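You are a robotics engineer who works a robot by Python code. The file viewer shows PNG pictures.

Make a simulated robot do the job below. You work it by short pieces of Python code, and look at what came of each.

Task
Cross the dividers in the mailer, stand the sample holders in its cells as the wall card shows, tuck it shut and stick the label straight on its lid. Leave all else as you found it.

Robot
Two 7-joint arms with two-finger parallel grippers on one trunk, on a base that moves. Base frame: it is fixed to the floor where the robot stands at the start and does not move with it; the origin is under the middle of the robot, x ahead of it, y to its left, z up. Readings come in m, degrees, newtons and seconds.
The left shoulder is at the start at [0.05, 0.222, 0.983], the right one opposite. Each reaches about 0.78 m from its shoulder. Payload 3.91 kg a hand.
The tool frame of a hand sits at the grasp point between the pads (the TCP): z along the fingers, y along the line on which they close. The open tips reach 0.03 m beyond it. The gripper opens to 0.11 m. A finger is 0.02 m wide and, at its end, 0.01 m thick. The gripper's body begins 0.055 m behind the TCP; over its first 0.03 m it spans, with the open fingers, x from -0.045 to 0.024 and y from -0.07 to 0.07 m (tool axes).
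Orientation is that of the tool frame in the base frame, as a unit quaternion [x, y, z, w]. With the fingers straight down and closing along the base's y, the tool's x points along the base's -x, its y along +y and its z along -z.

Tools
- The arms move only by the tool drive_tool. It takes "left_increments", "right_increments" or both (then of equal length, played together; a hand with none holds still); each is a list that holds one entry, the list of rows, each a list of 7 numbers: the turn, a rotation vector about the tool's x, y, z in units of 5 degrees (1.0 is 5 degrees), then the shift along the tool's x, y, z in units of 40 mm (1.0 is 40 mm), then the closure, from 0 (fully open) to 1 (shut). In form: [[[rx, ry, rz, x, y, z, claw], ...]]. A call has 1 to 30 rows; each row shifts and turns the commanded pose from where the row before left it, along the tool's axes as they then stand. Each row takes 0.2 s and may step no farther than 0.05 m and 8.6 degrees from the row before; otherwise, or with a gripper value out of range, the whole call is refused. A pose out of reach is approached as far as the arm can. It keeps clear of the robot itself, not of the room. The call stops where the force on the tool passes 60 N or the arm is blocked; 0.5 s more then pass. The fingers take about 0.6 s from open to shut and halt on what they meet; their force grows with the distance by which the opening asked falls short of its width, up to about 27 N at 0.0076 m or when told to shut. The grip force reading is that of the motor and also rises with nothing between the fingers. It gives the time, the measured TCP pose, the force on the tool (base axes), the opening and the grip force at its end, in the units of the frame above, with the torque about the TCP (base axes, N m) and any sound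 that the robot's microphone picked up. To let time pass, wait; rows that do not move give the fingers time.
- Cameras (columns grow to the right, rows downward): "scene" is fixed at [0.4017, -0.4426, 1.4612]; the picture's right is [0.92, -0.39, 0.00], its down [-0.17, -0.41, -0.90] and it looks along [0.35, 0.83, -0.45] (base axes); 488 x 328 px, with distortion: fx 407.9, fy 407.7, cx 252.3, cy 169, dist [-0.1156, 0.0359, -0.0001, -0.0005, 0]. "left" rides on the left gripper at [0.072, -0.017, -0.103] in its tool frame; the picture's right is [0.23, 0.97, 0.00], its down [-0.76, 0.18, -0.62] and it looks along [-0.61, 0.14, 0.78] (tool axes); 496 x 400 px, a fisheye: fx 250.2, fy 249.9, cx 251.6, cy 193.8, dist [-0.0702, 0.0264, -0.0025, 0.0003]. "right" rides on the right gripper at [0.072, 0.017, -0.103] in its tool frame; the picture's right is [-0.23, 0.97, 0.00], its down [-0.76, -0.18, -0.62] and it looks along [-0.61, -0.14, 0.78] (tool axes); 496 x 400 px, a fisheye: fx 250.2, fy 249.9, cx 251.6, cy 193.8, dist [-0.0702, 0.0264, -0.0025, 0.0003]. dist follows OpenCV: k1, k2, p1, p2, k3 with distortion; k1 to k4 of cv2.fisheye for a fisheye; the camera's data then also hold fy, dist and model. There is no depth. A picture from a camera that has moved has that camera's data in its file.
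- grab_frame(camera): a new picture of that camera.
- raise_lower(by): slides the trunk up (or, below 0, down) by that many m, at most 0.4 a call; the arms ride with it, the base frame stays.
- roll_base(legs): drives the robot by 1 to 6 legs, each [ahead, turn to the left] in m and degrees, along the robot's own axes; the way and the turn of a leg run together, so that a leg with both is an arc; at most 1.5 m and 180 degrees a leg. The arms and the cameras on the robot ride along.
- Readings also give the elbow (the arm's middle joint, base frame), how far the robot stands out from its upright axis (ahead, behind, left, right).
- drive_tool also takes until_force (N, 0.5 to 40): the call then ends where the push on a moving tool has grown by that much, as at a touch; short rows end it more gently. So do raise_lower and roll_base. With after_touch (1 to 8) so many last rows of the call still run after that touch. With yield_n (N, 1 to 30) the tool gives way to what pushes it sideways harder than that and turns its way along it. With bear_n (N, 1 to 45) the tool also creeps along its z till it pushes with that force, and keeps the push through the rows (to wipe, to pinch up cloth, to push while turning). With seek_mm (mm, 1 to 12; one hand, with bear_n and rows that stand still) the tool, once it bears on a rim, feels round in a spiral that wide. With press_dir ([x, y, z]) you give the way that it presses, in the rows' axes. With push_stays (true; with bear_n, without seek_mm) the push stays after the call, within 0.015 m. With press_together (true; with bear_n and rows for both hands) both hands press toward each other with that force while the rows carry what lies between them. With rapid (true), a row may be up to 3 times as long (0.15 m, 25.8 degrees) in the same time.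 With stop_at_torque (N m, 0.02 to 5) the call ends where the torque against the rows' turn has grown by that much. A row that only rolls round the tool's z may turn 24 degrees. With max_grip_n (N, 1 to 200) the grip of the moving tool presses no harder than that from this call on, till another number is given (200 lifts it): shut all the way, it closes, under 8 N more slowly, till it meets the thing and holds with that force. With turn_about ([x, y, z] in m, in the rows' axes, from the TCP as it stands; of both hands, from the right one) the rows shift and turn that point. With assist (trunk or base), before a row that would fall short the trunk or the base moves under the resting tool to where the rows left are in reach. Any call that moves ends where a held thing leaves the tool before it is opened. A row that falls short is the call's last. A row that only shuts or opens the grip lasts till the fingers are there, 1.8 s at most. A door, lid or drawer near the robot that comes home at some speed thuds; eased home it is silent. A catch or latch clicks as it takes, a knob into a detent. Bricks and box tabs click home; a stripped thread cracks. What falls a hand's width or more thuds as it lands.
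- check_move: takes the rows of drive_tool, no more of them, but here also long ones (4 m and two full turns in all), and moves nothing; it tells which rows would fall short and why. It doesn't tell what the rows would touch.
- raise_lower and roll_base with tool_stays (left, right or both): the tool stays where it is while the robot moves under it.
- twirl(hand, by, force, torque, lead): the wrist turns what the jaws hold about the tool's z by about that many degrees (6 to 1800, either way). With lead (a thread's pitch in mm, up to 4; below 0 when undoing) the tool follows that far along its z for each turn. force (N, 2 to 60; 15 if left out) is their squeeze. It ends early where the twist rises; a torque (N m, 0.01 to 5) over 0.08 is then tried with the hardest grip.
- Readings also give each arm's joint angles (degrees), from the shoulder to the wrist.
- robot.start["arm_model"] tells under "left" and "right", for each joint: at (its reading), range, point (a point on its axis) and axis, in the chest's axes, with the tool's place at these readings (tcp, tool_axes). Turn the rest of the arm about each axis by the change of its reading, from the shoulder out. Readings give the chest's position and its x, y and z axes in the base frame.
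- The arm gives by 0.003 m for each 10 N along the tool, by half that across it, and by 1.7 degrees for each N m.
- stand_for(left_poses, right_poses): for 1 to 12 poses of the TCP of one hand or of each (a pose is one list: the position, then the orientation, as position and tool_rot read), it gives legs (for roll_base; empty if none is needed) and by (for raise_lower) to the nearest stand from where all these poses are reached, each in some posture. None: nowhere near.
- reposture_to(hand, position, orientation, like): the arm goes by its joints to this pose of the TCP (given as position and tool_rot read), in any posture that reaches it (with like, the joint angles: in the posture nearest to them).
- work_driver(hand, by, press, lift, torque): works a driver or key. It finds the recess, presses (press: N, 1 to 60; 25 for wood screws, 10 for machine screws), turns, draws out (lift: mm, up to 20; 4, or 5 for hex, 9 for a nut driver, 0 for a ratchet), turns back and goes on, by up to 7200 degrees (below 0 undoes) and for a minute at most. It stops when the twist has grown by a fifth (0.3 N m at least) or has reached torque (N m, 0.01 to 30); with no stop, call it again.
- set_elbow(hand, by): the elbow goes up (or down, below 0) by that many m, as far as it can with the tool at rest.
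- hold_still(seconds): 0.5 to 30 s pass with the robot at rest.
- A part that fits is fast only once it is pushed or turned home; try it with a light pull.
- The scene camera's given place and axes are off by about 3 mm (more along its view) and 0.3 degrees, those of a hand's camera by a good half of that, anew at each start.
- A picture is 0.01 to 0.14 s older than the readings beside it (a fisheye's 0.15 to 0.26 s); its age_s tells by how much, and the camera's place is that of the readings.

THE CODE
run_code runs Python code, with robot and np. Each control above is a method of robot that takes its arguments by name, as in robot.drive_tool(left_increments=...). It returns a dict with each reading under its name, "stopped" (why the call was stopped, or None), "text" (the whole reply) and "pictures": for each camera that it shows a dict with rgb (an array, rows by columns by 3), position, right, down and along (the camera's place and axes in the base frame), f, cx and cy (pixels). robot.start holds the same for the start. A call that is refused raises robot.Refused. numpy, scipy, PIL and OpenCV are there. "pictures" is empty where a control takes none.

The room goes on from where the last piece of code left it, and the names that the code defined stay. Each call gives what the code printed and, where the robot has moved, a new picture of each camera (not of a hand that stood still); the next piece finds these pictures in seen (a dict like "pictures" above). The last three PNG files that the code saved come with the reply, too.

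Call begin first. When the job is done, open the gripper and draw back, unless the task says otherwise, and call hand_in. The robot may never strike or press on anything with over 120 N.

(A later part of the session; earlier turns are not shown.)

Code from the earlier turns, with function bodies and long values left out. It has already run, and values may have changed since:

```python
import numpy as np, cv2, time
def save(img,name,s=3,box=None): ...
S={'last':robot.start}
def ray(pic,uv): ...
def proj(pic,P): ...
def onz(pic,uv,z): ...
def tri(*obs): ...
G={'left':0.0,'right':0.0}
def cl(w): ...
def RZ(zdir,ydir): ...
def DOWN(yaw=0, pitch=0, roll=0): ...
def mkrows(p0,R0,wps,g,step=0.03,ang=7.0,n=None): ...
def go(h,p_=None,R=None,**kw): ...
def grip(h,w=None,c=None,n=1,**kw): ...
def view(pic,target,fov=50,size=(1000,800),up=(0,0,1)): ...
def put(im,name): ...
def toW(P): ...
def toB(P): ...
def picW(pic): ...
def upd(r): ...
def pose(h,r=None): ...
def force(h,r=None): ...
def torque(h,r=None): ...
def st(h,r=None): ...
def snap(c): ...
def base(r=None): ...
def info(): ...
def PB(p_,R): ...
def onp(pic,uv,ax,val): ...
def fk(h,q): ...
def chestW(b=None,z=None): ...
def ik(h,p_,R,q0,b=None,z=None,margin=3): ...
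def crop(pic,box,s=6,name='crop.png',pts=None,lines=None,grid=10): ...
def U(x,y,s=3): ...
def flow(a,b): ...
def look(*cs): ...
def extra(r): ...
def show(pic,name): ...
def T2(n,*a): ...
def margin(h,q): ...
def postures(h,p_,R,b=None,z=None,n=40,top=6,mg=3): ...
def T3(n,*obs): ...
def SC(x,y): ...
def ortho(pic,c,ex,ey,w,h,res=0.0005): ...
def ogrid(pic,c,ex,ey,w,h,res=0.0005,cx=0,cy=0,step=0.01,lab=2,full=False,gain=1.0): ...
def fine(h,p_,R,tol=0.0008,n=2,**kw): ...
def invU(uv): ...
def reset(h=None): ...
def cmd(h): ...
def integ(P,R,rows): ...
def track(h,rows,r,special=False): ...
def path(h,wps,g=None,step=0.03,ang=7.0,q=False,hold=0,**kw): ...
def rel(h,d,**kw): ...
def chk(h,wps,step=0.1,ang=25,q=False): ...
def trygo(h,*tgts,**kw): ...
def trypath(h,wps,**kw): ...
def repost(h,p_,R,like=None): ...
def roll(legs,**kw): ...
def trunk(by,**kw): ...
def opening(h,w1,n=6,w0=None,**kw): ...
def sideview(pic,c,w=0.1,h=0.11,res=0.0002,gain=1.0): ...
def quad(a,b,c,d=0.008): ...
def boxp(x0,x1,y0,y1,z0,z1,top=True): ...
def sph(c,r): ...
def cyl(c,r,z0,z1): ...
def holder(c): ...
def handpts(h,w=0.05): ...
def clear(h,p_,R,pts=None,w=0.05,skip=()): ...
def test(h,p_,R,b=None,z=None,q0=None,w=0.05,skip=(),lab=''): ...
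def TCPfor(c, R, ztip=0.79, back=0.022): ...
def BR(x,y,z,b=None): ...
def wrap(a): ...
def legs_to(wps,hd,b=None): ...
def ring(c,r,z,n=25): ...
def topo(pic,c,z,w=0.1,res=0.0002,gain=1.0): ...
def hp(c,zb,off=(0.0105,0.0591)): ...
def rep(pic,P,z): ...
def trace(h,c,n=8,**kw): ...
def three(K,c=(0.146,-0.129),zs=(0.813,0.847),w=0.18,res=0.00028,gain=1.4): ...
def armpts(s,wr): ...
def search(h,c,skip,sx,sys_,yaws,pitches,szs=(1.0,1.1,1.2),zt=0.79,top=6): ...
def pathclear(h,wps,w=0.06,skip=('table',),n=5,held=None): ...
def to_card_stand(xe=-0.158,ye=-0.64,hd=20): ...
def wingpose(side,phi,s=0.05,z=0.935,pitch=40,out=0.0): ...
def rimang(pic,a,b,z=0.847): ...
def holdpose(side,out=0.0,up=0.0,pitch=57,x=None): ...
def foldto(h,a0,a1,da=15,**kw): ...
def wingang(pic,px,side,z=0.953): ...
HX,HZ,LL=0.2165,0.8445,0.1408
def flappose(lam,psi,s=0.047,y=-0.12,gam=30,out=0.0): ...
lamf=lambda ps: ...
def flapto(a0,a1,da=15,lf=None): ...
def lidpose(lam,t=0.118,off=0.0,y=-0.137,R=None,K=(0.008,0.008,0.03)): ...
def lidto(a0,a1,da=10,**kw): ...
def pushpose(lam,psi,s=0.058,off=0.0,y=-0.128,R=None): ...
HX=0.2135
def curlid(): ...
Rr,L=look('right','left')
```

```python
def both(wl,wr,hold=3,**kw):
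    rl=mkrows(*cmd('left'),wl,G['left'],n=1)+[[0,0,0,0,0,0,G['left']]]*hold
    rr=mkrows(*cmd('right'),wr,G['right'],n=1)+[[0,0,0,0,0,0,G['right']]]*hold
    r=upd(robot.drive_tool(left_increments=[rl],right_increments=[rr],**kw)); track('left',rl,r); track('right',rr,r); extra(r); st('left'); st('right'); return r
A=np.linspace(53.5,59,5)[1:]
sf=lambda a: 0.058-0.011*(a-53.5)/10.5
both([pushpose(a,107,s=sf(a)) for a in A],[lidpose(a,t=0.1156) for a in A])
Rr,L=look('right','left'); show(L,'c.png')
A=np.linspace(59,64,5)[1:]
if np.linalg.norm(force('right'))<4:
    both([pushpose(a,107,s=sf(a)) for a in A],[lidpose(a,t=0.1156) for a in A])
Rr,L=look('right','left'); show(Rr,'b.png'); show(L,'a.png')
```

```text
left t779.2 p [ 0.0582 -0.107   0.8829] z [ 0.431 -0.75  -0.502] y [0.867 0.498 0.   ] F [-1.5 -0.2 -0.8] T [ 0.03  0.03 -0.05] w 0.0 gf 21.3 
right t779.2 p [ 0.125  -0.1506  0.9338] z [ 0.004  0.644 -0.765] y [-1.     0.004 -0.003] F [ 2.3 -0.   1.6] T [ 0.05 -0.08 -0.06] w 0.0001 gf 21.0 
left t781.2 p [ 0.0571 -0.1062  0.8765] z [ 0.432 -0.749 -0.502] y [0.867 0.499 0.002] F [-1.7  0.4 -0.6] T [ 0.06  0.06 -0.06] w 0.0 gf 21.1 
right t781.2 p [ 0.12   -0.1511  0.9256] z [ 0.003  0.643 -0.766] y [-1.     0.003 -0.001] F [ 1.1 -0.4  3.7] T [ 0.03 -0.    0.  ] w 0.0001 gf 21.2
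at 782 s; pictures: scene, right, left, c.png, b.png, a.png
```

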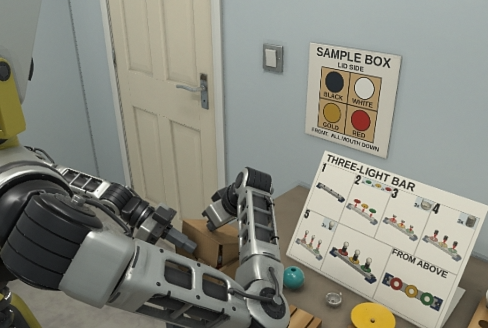

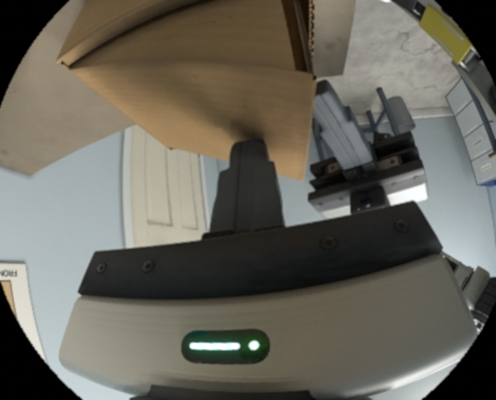

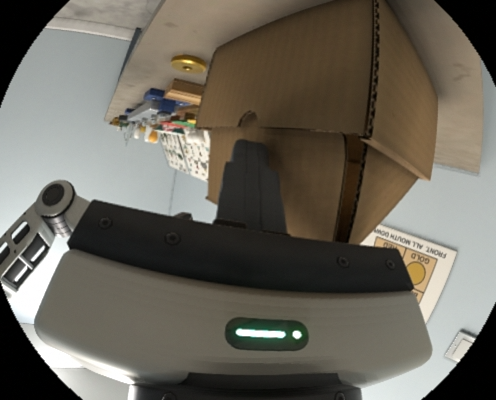

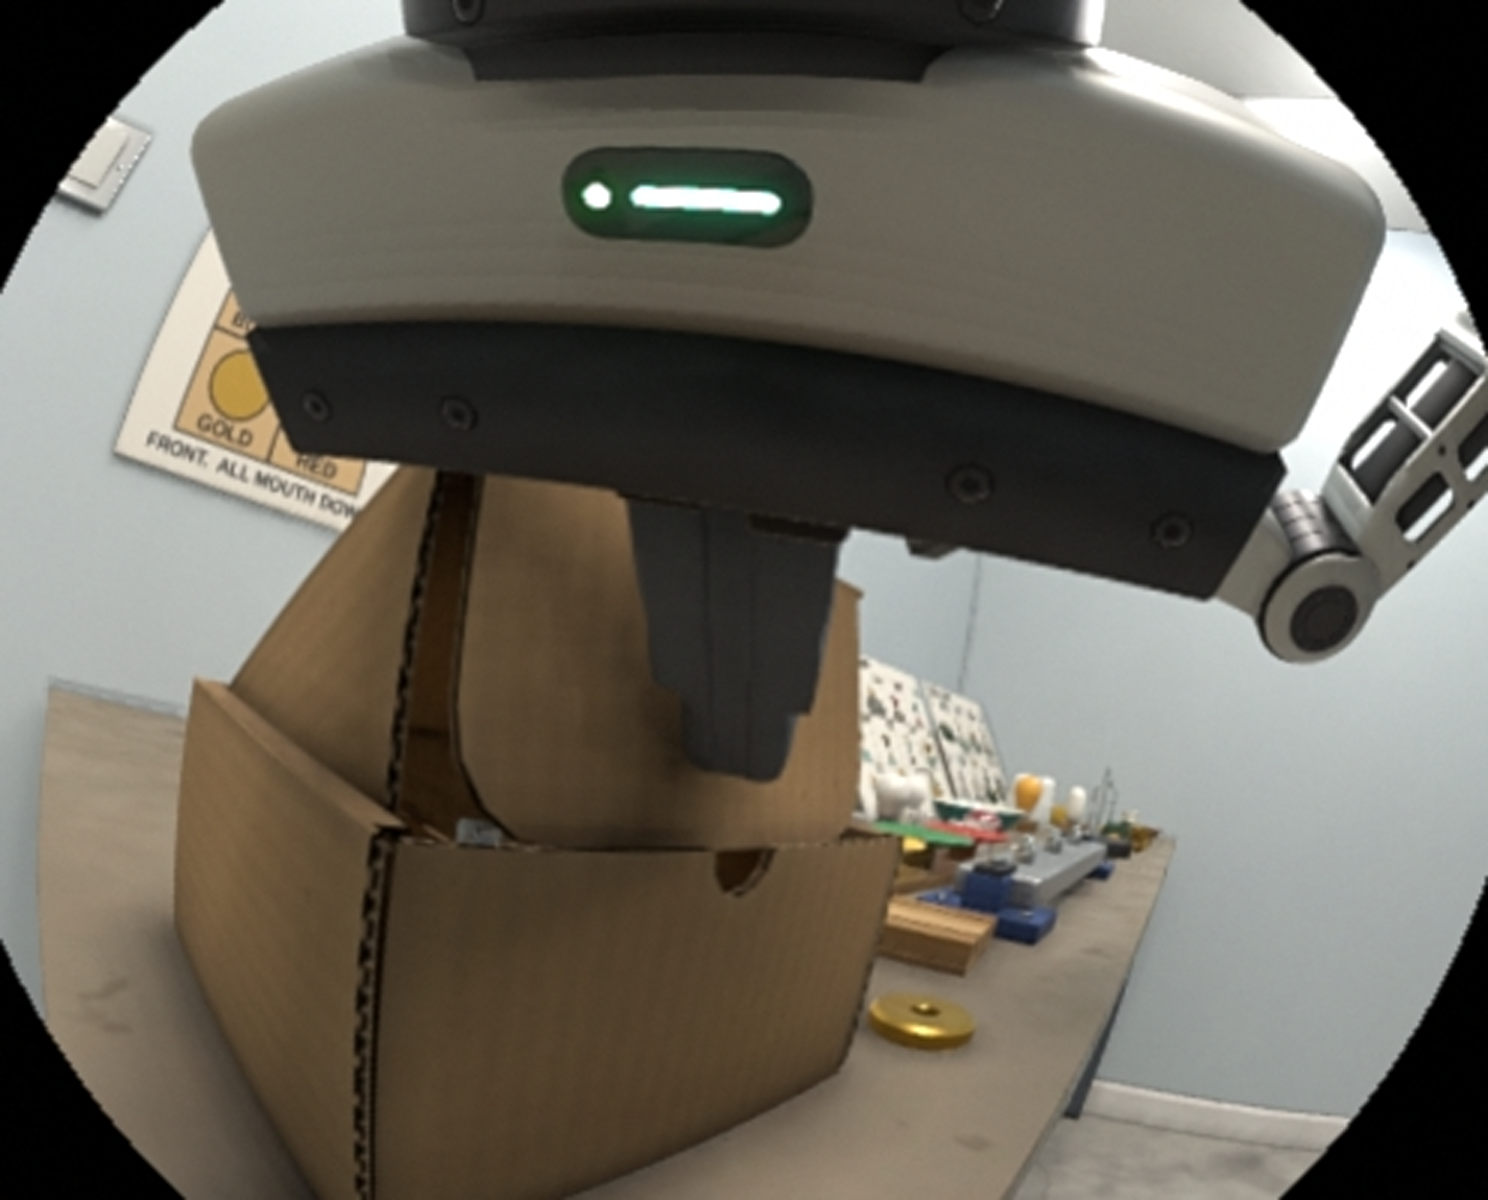

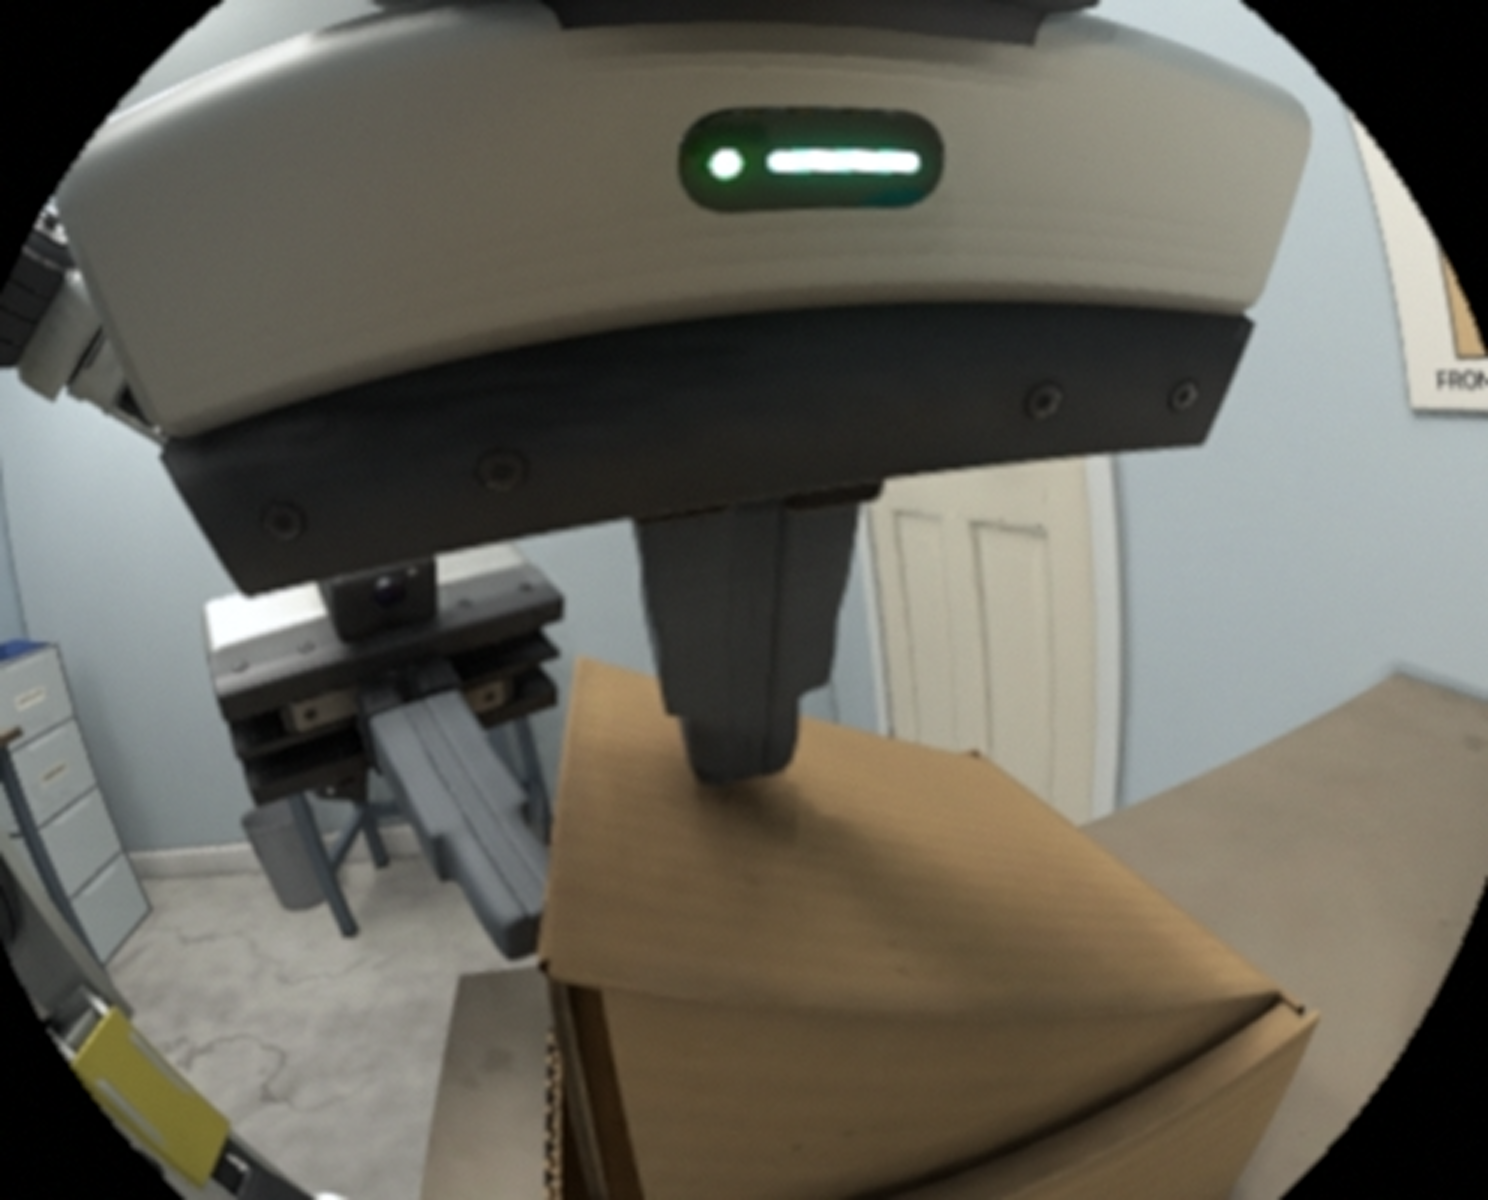

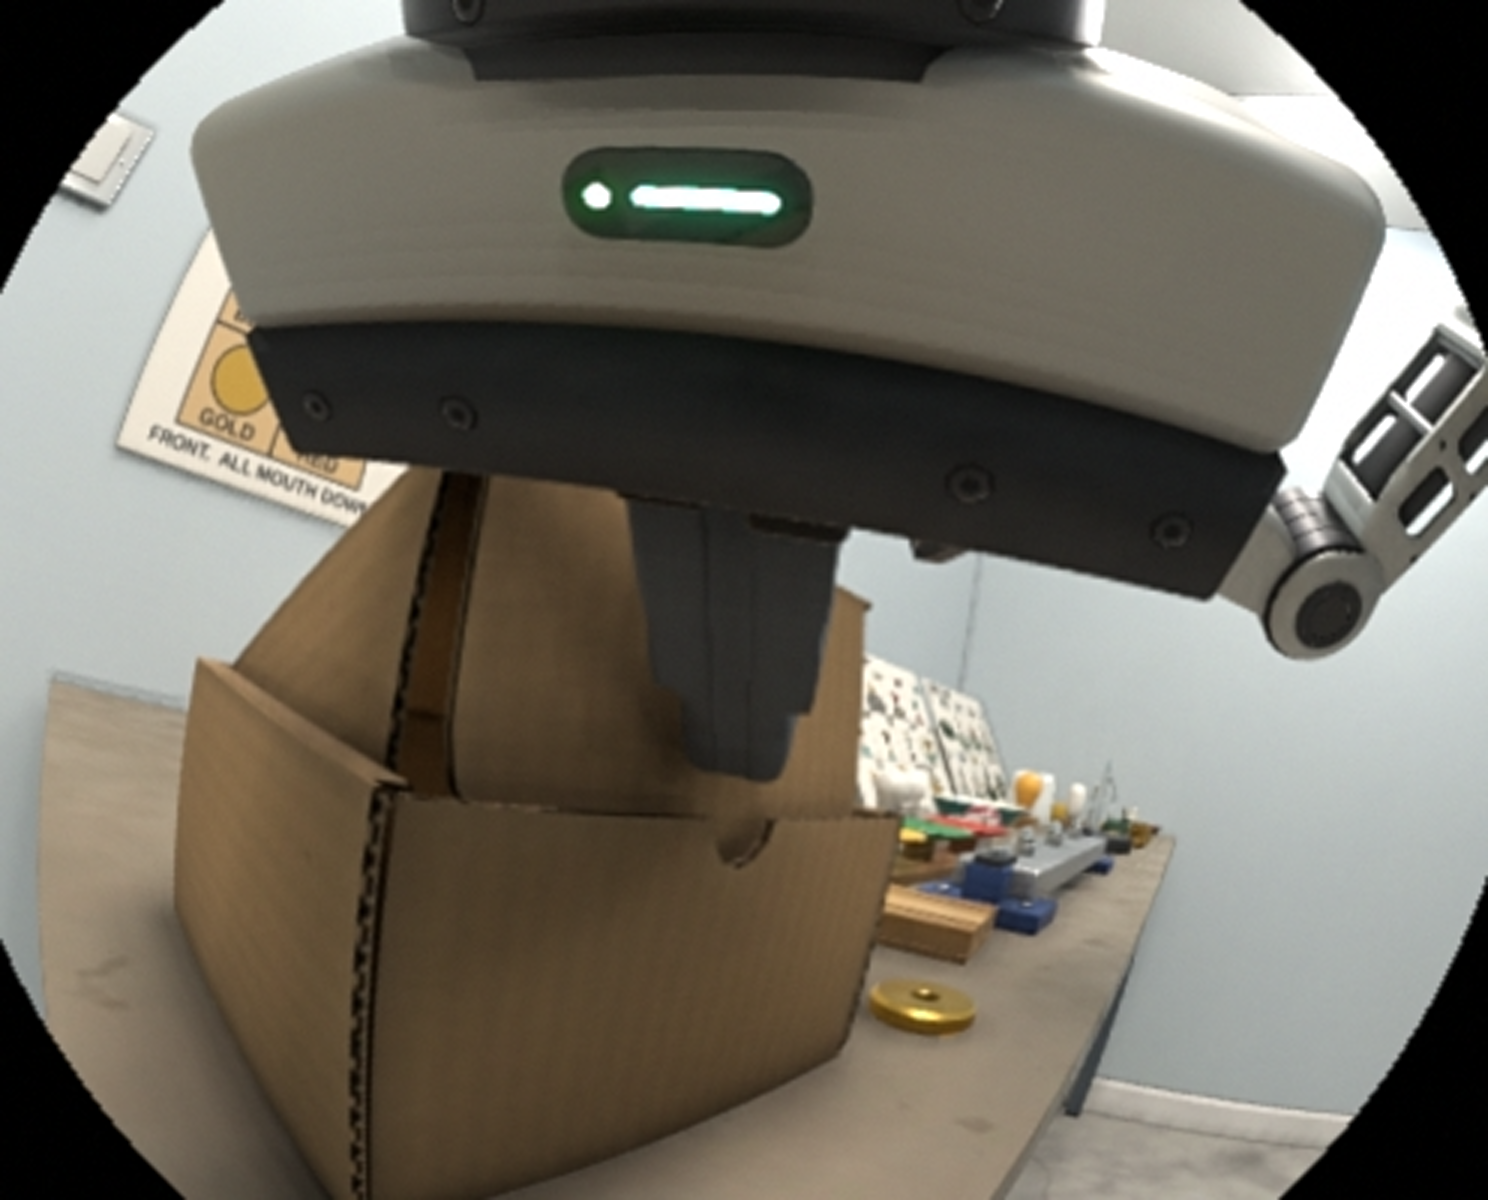

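```python
p0,R0=cmd('left')
path('left',[(p0+[-0.008,0,0],R0),(p0+[-0.05,0.01,0.02],R0)],step=0.008)
a=lidto(64,82,da=4.5,t=0.1156)
Rr,L=look('right','left'); show(Rr,'b.png'); show(L,'a.png')
```

```text
left t783.6 p [ 0.0069 -0.0948  0.8963] z [ 0.433 -0.751 -0.498] y [0.866 0.499 0.001] F [0.6 0.3 0.2] T [0.01 0.01 0.03] w 0.0 gf 21.2 
68 [ 0.1147 -0.1507  0.9167] F [1.1 0.5 0.4] other F [ 0.1  0.2 -0.8]
73 [ 0.1123 -0.1499  0.9072] F [0.9 1.  1.1] other F [ 1.   0.7 -0.5]
78 [ 0.1086 -0.1507  0.8991] F [-0.2 -0.1  0.6] other F [-0.   0.4  0. ]
82 [ 0.1083 -0.1499  0.8904] F [-0.7 -0.9  1. ] other F [-0.9  0.  -0.6]
at 790 s; pictures: scene, right, left, b.png, a.png
```

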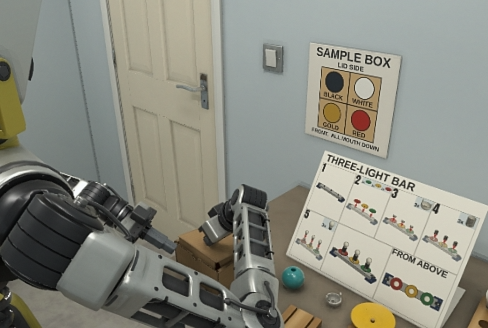

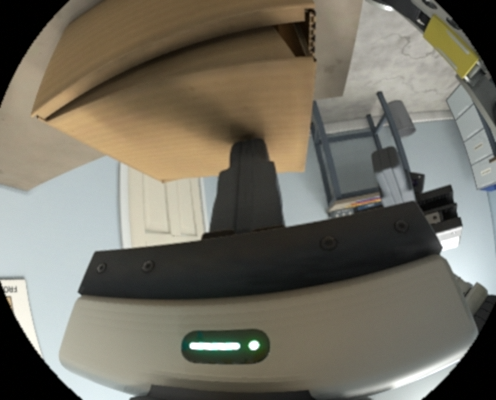

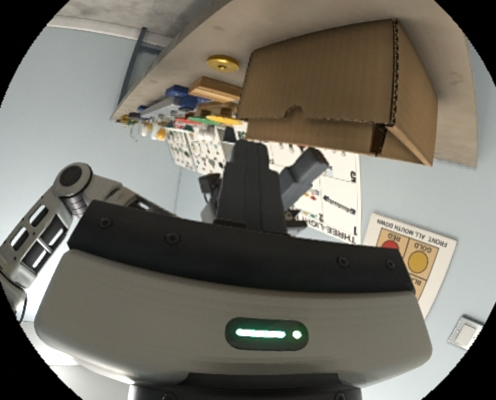

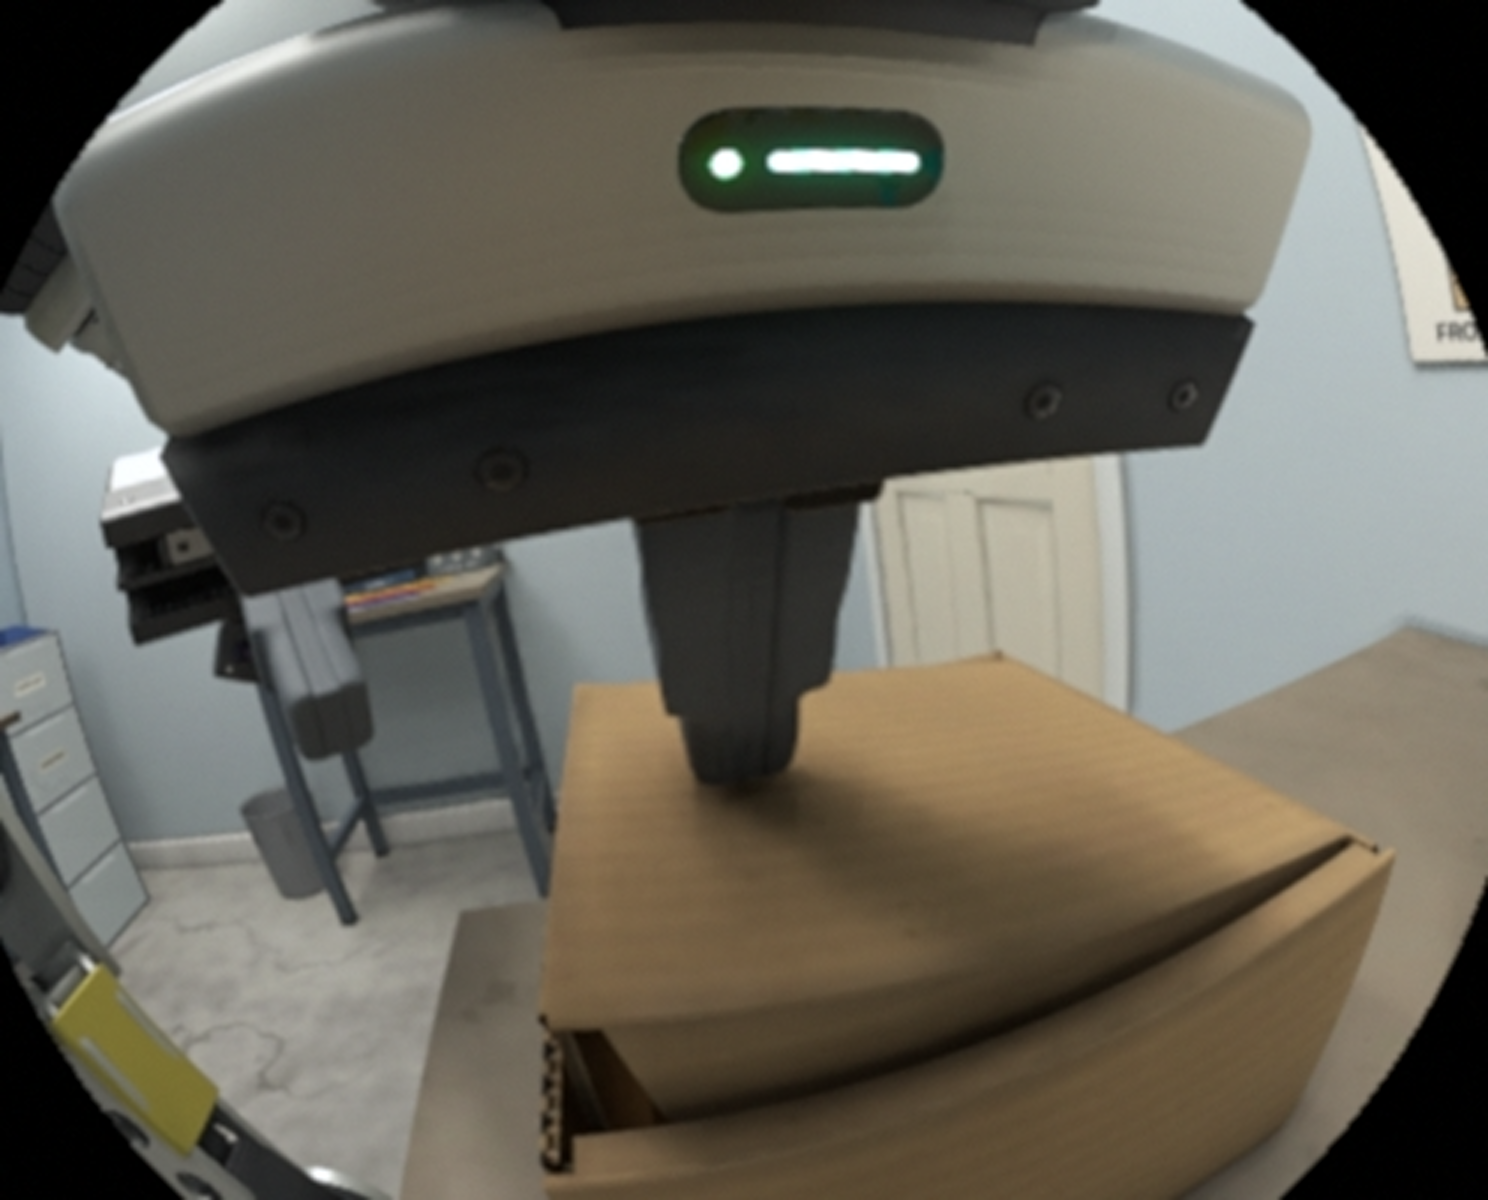

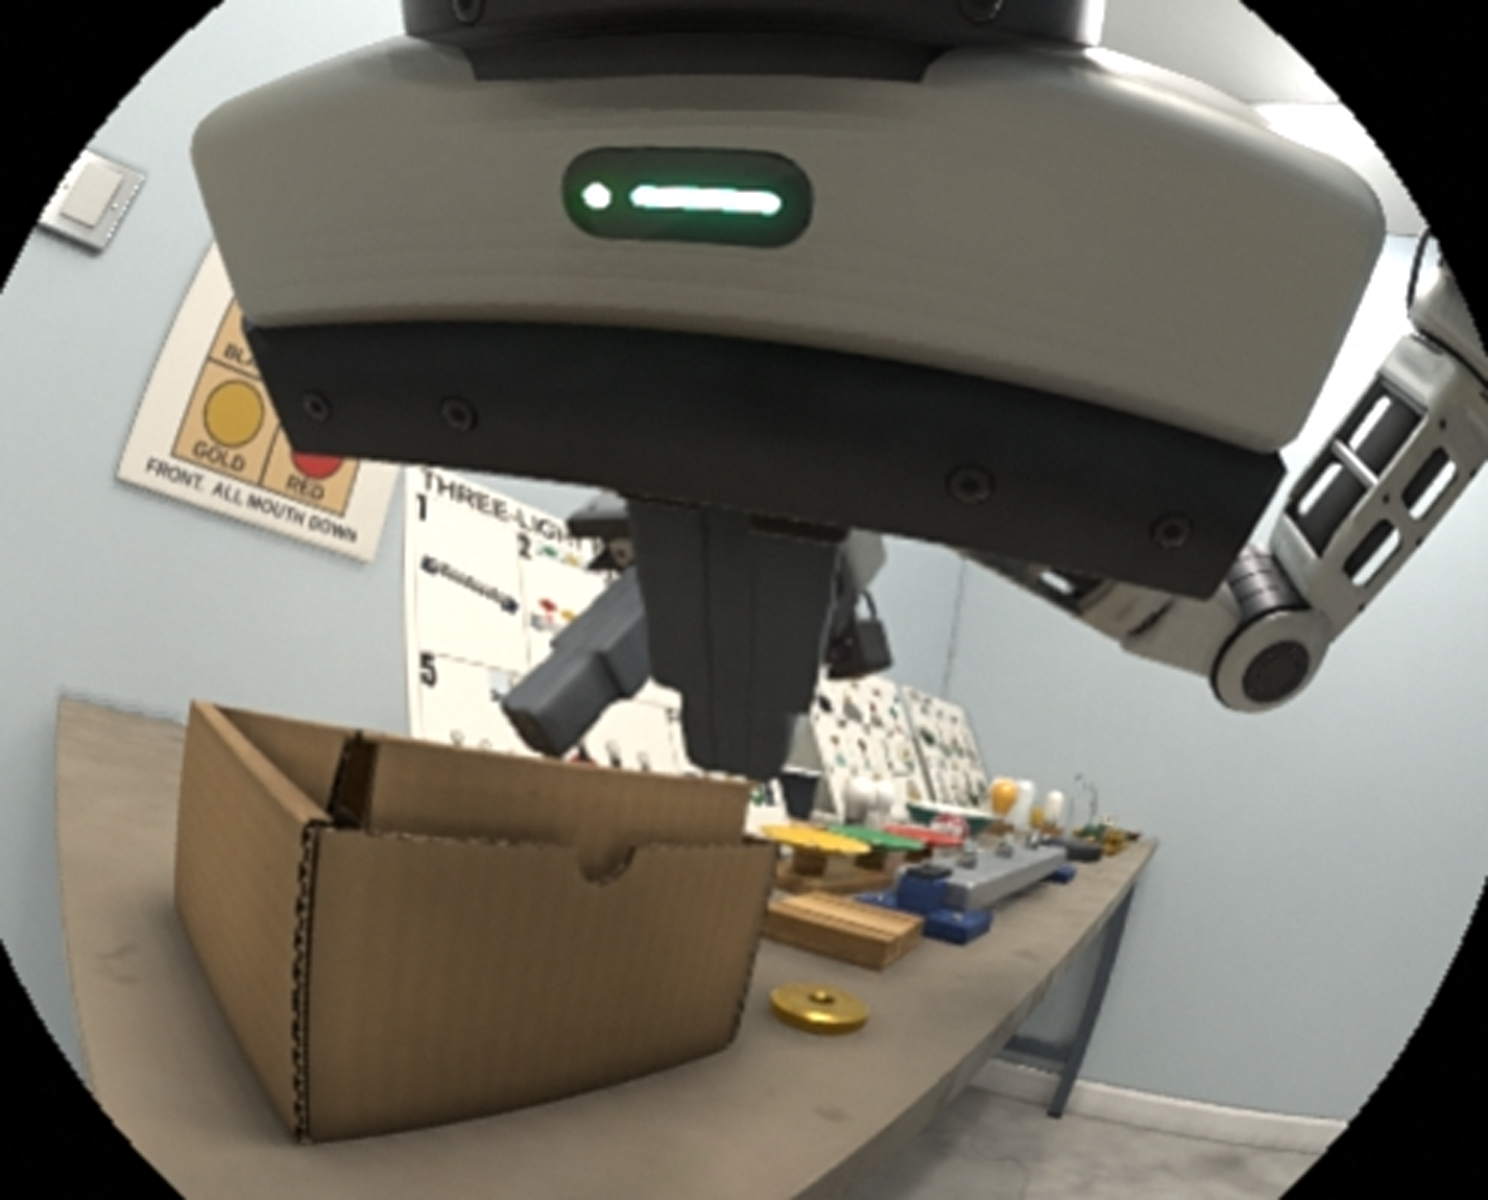

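```python
for a in (84,86,87.5,88.5,89.5,90.5):
    r=path('right',[lidpose(a,t=0.1156)],step=0.0015,hold=4,q=True)
    print(a,np.round(pose('right')[0],4),'F',np.round(force('right'),1),r['stopped'],[k for k in r if 'sound' in k and r[k]])
    if r['stopped'] or np.linalg.norm(force('right'))>7: break
print(r['text'])
Rr,L=look('right','left'); show(Rr,'b.png'); show(L,'a.png')
```

```text
84 [ 0.1063 -0.1499  0.8869] F [-0.  -0.8  0.6] None []
86 [ 0.1071 -0.1516  0.8827] F [0.6 0.3 1.1] None []
87.5 [ 0.1066 -0.1512  0.8803] F [1.5 0.9 0.4] None []
88.5 [ 0.1055 -0.1508  0.8771] F [ 0.8 -0.4  1.7] None []
89.5 [ 0.1053 -0.1514  0.8748] F [ 0.4 -0.6  0.1] None []
90.5 [ 0.1053 -0.1492  0.8748] F [0.2 0.1 1.4] None []
t: 798.5
left_position: [0.5055, 0.3377, 0.8961]
left_tool_rot: [0.27, 0.822, -0.156, 0.476]
left_wrist_force: [-0.1, 0.3, 0.8]
left_mean force: [0.03, 0.12, 0.3]
left_torque: [-0.02, 0.01, -0.01]
left_grip_width: 0.0
left_finger_force: 20.9
left_joint angles: [30.7, 50.6, -71.4, 128.9, 22.1, -31.4, 25.6]
left_elbow: [0.1753, 0.6427, 1.0105]
right_position: [0.6174, 0.3277, 0.8748]
right_tool_rot: [0.787, -0.514, -0.286, -0.187]
right_wrist_force: [0.1, 0.2, 1.4]
right_mean force: [0.11, 0.3, 1.14]
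right_torque: [0.02, -0.02, 0.0]
right_grip_width: 0.0001
right_finger_force: 21.1
right_joint angles: [40.7, 27.4, -51.8, 92.9, 75.6, -70.4, -46.2]
right_elbow: [0.5532, -0.046, 0.9894]
right joints allow a turn about the tool's z of: [240.0, -120.0]
trunk travel left (down, up): [-0.425, 0.058]
robot x, y, heading: [0.2019, 0.1765, 23.1]
stands out: [0.499, 0.293, 0.506, 0.418]
chest position: [0.2015, 0.1759, 1.1842]
chest axes: [[0.9195, 0.3931, 0.0], [-0.3931, 0.9195, 0.0], [0.0, 0.0, 1.0]]
stops so far: 2
at 799 s; pictures: scene, right, b.png, a.png
```

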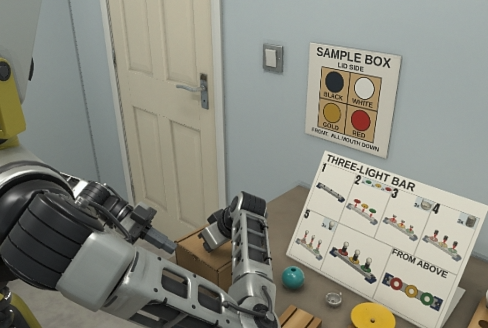

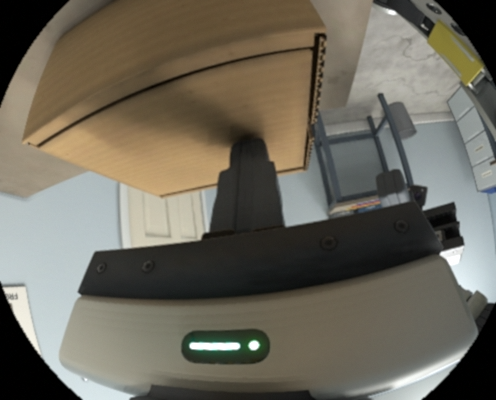

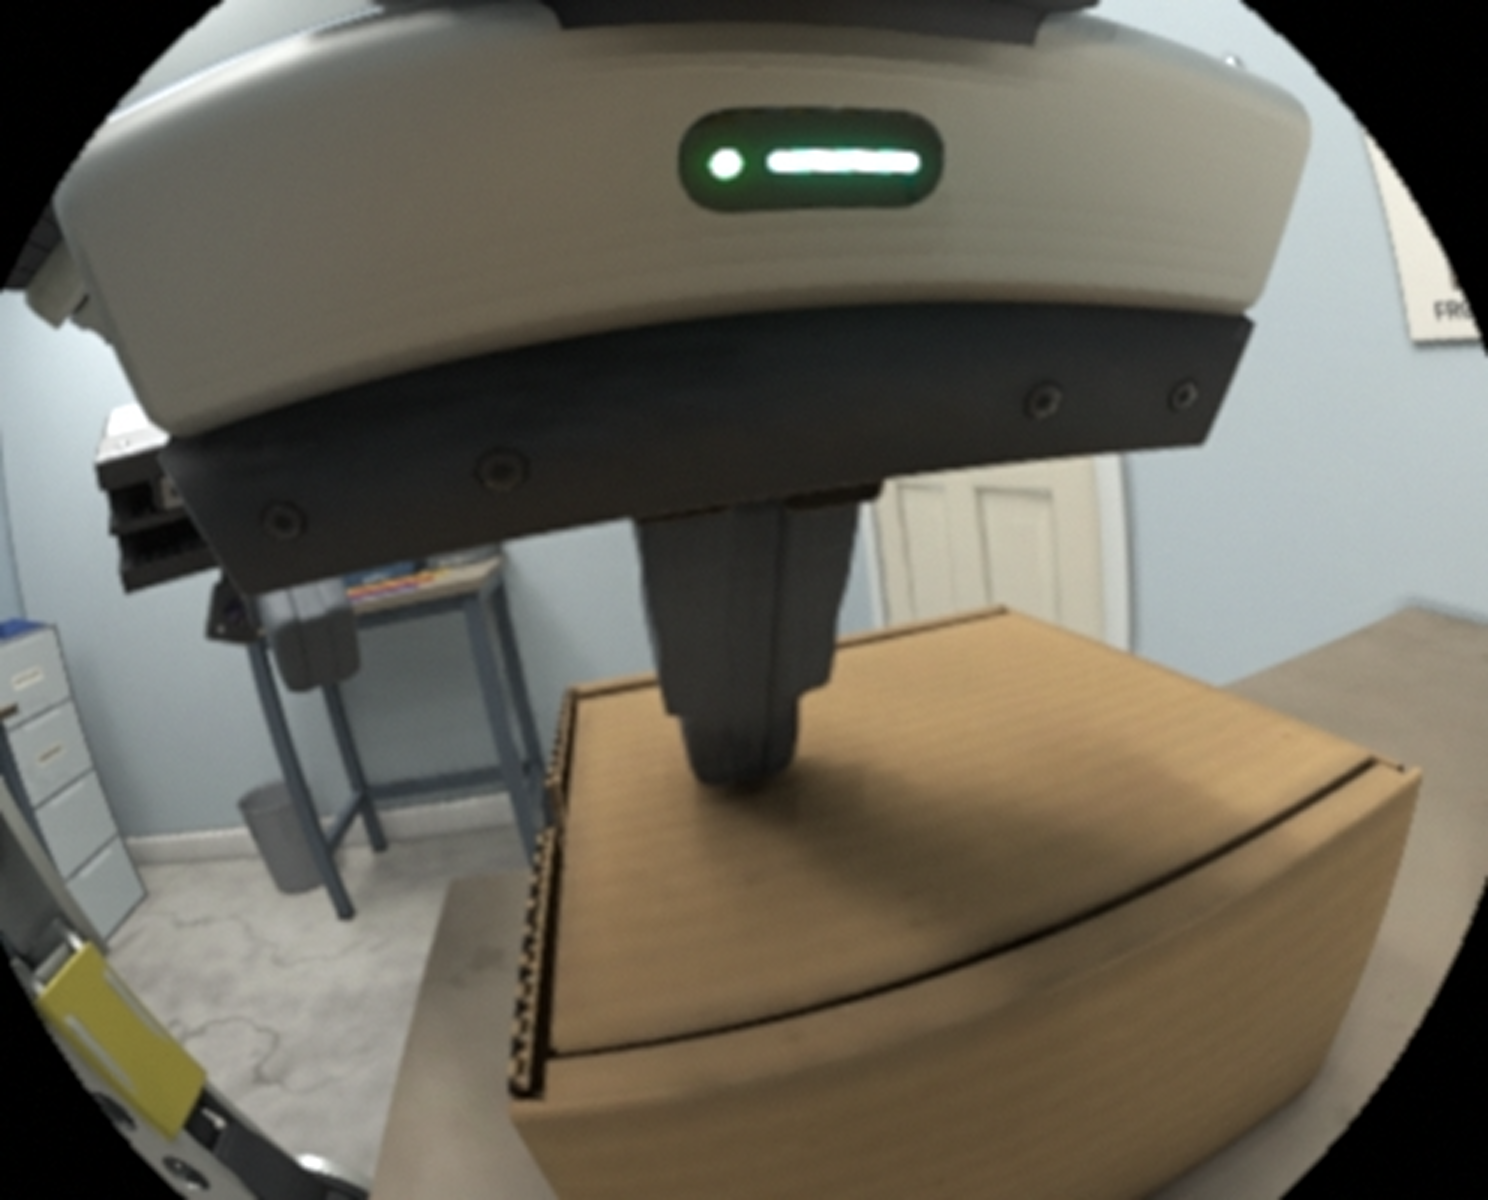

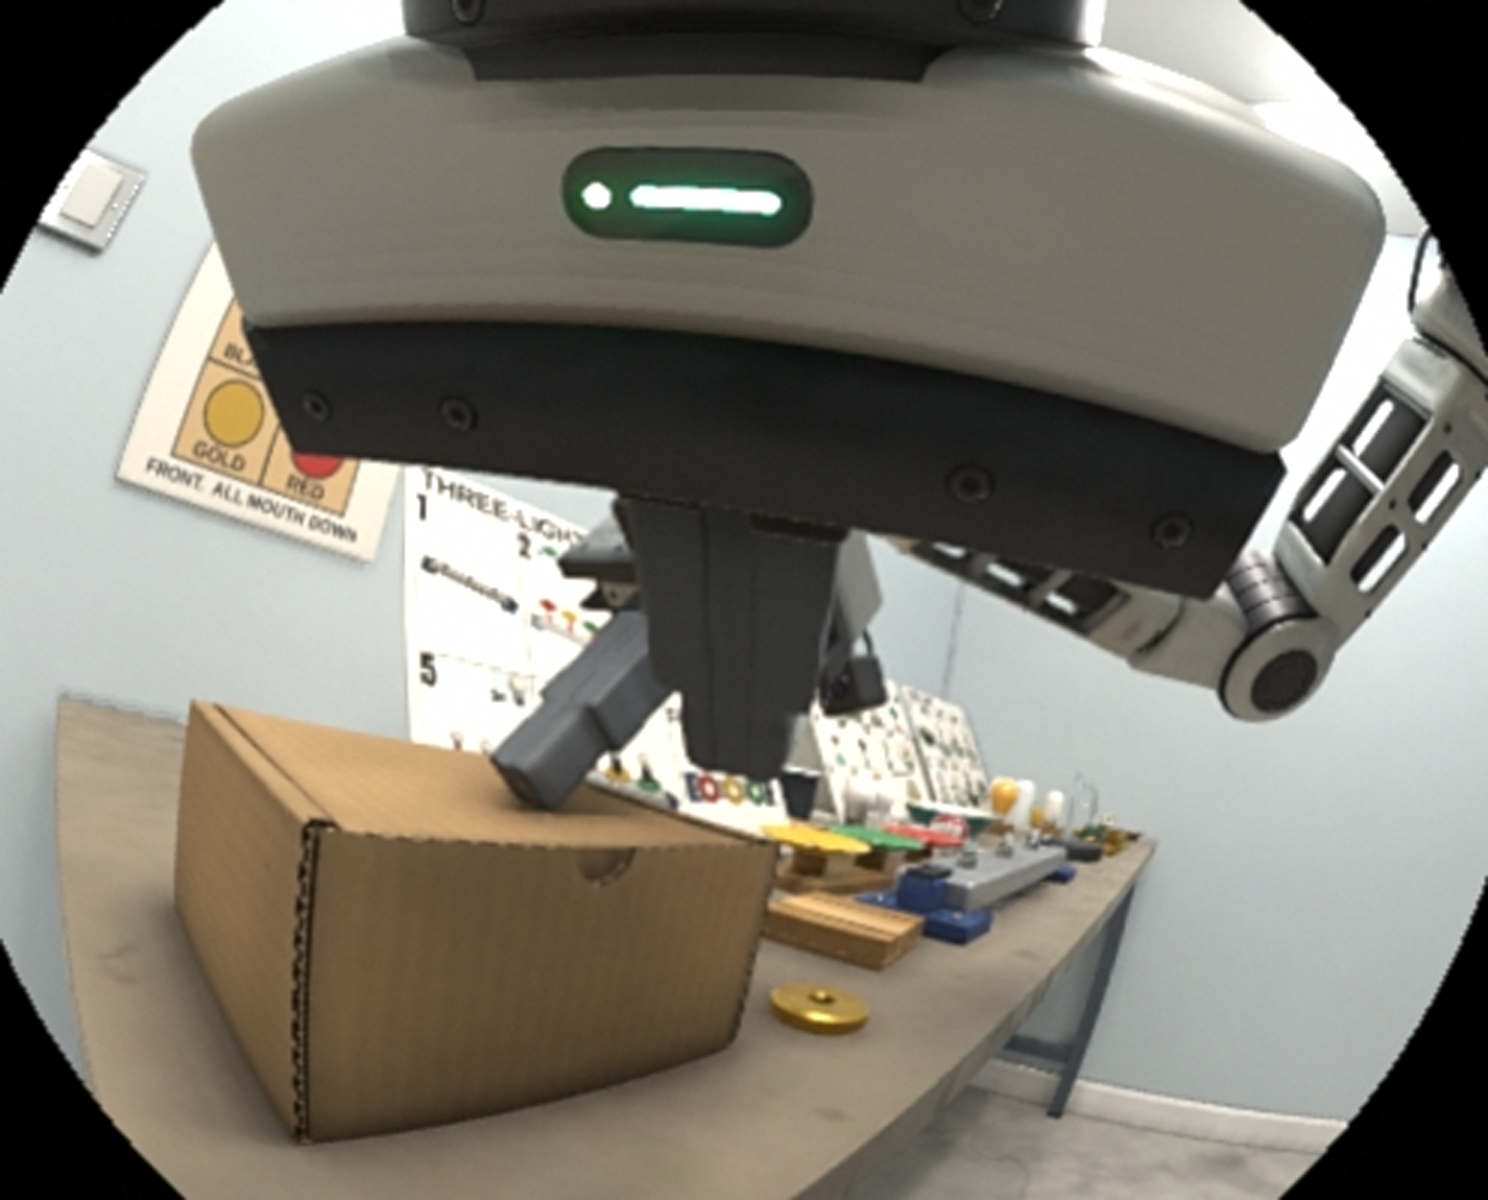

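```python
def mf(h):
    f=S['last'].get(h+'_mean force'); return None if f is None else np.array(f)
for i in range(6):
    p0,R0=cmd('right')
    r=path('right',[(p0+[0,0,-0.001],R0)],hold=4,q=True)
    print(i,np.round(pose('right')[0],4),'F',mf('right'),r['stopped'])
    if r['stopped'] or mf('right')[2]>5: break
Rr,L=look('right','left'); show(Rr,'b.png'); show(L,'a.png')
```

```text
0 [ 0.106  -0.1502  0.8718] F [0.1  0.55 0.76] None
1 [ 0.1059 -0.1503  0.8714] F [-0.16  0.07  1.88] None
2 [ 0.1061 -0.1502  0.8713] F [-1.23 -1.54  3.43] None
3 [ 0.1056 -0.1501  0.8712] F [-1.07 -2.04  4.65] None
4 [ 0.1057 -0.1501  0.8712] F [-1.46 -2.87  6.43] None
at 805 s; pictures: scene, b.png, a.png
```

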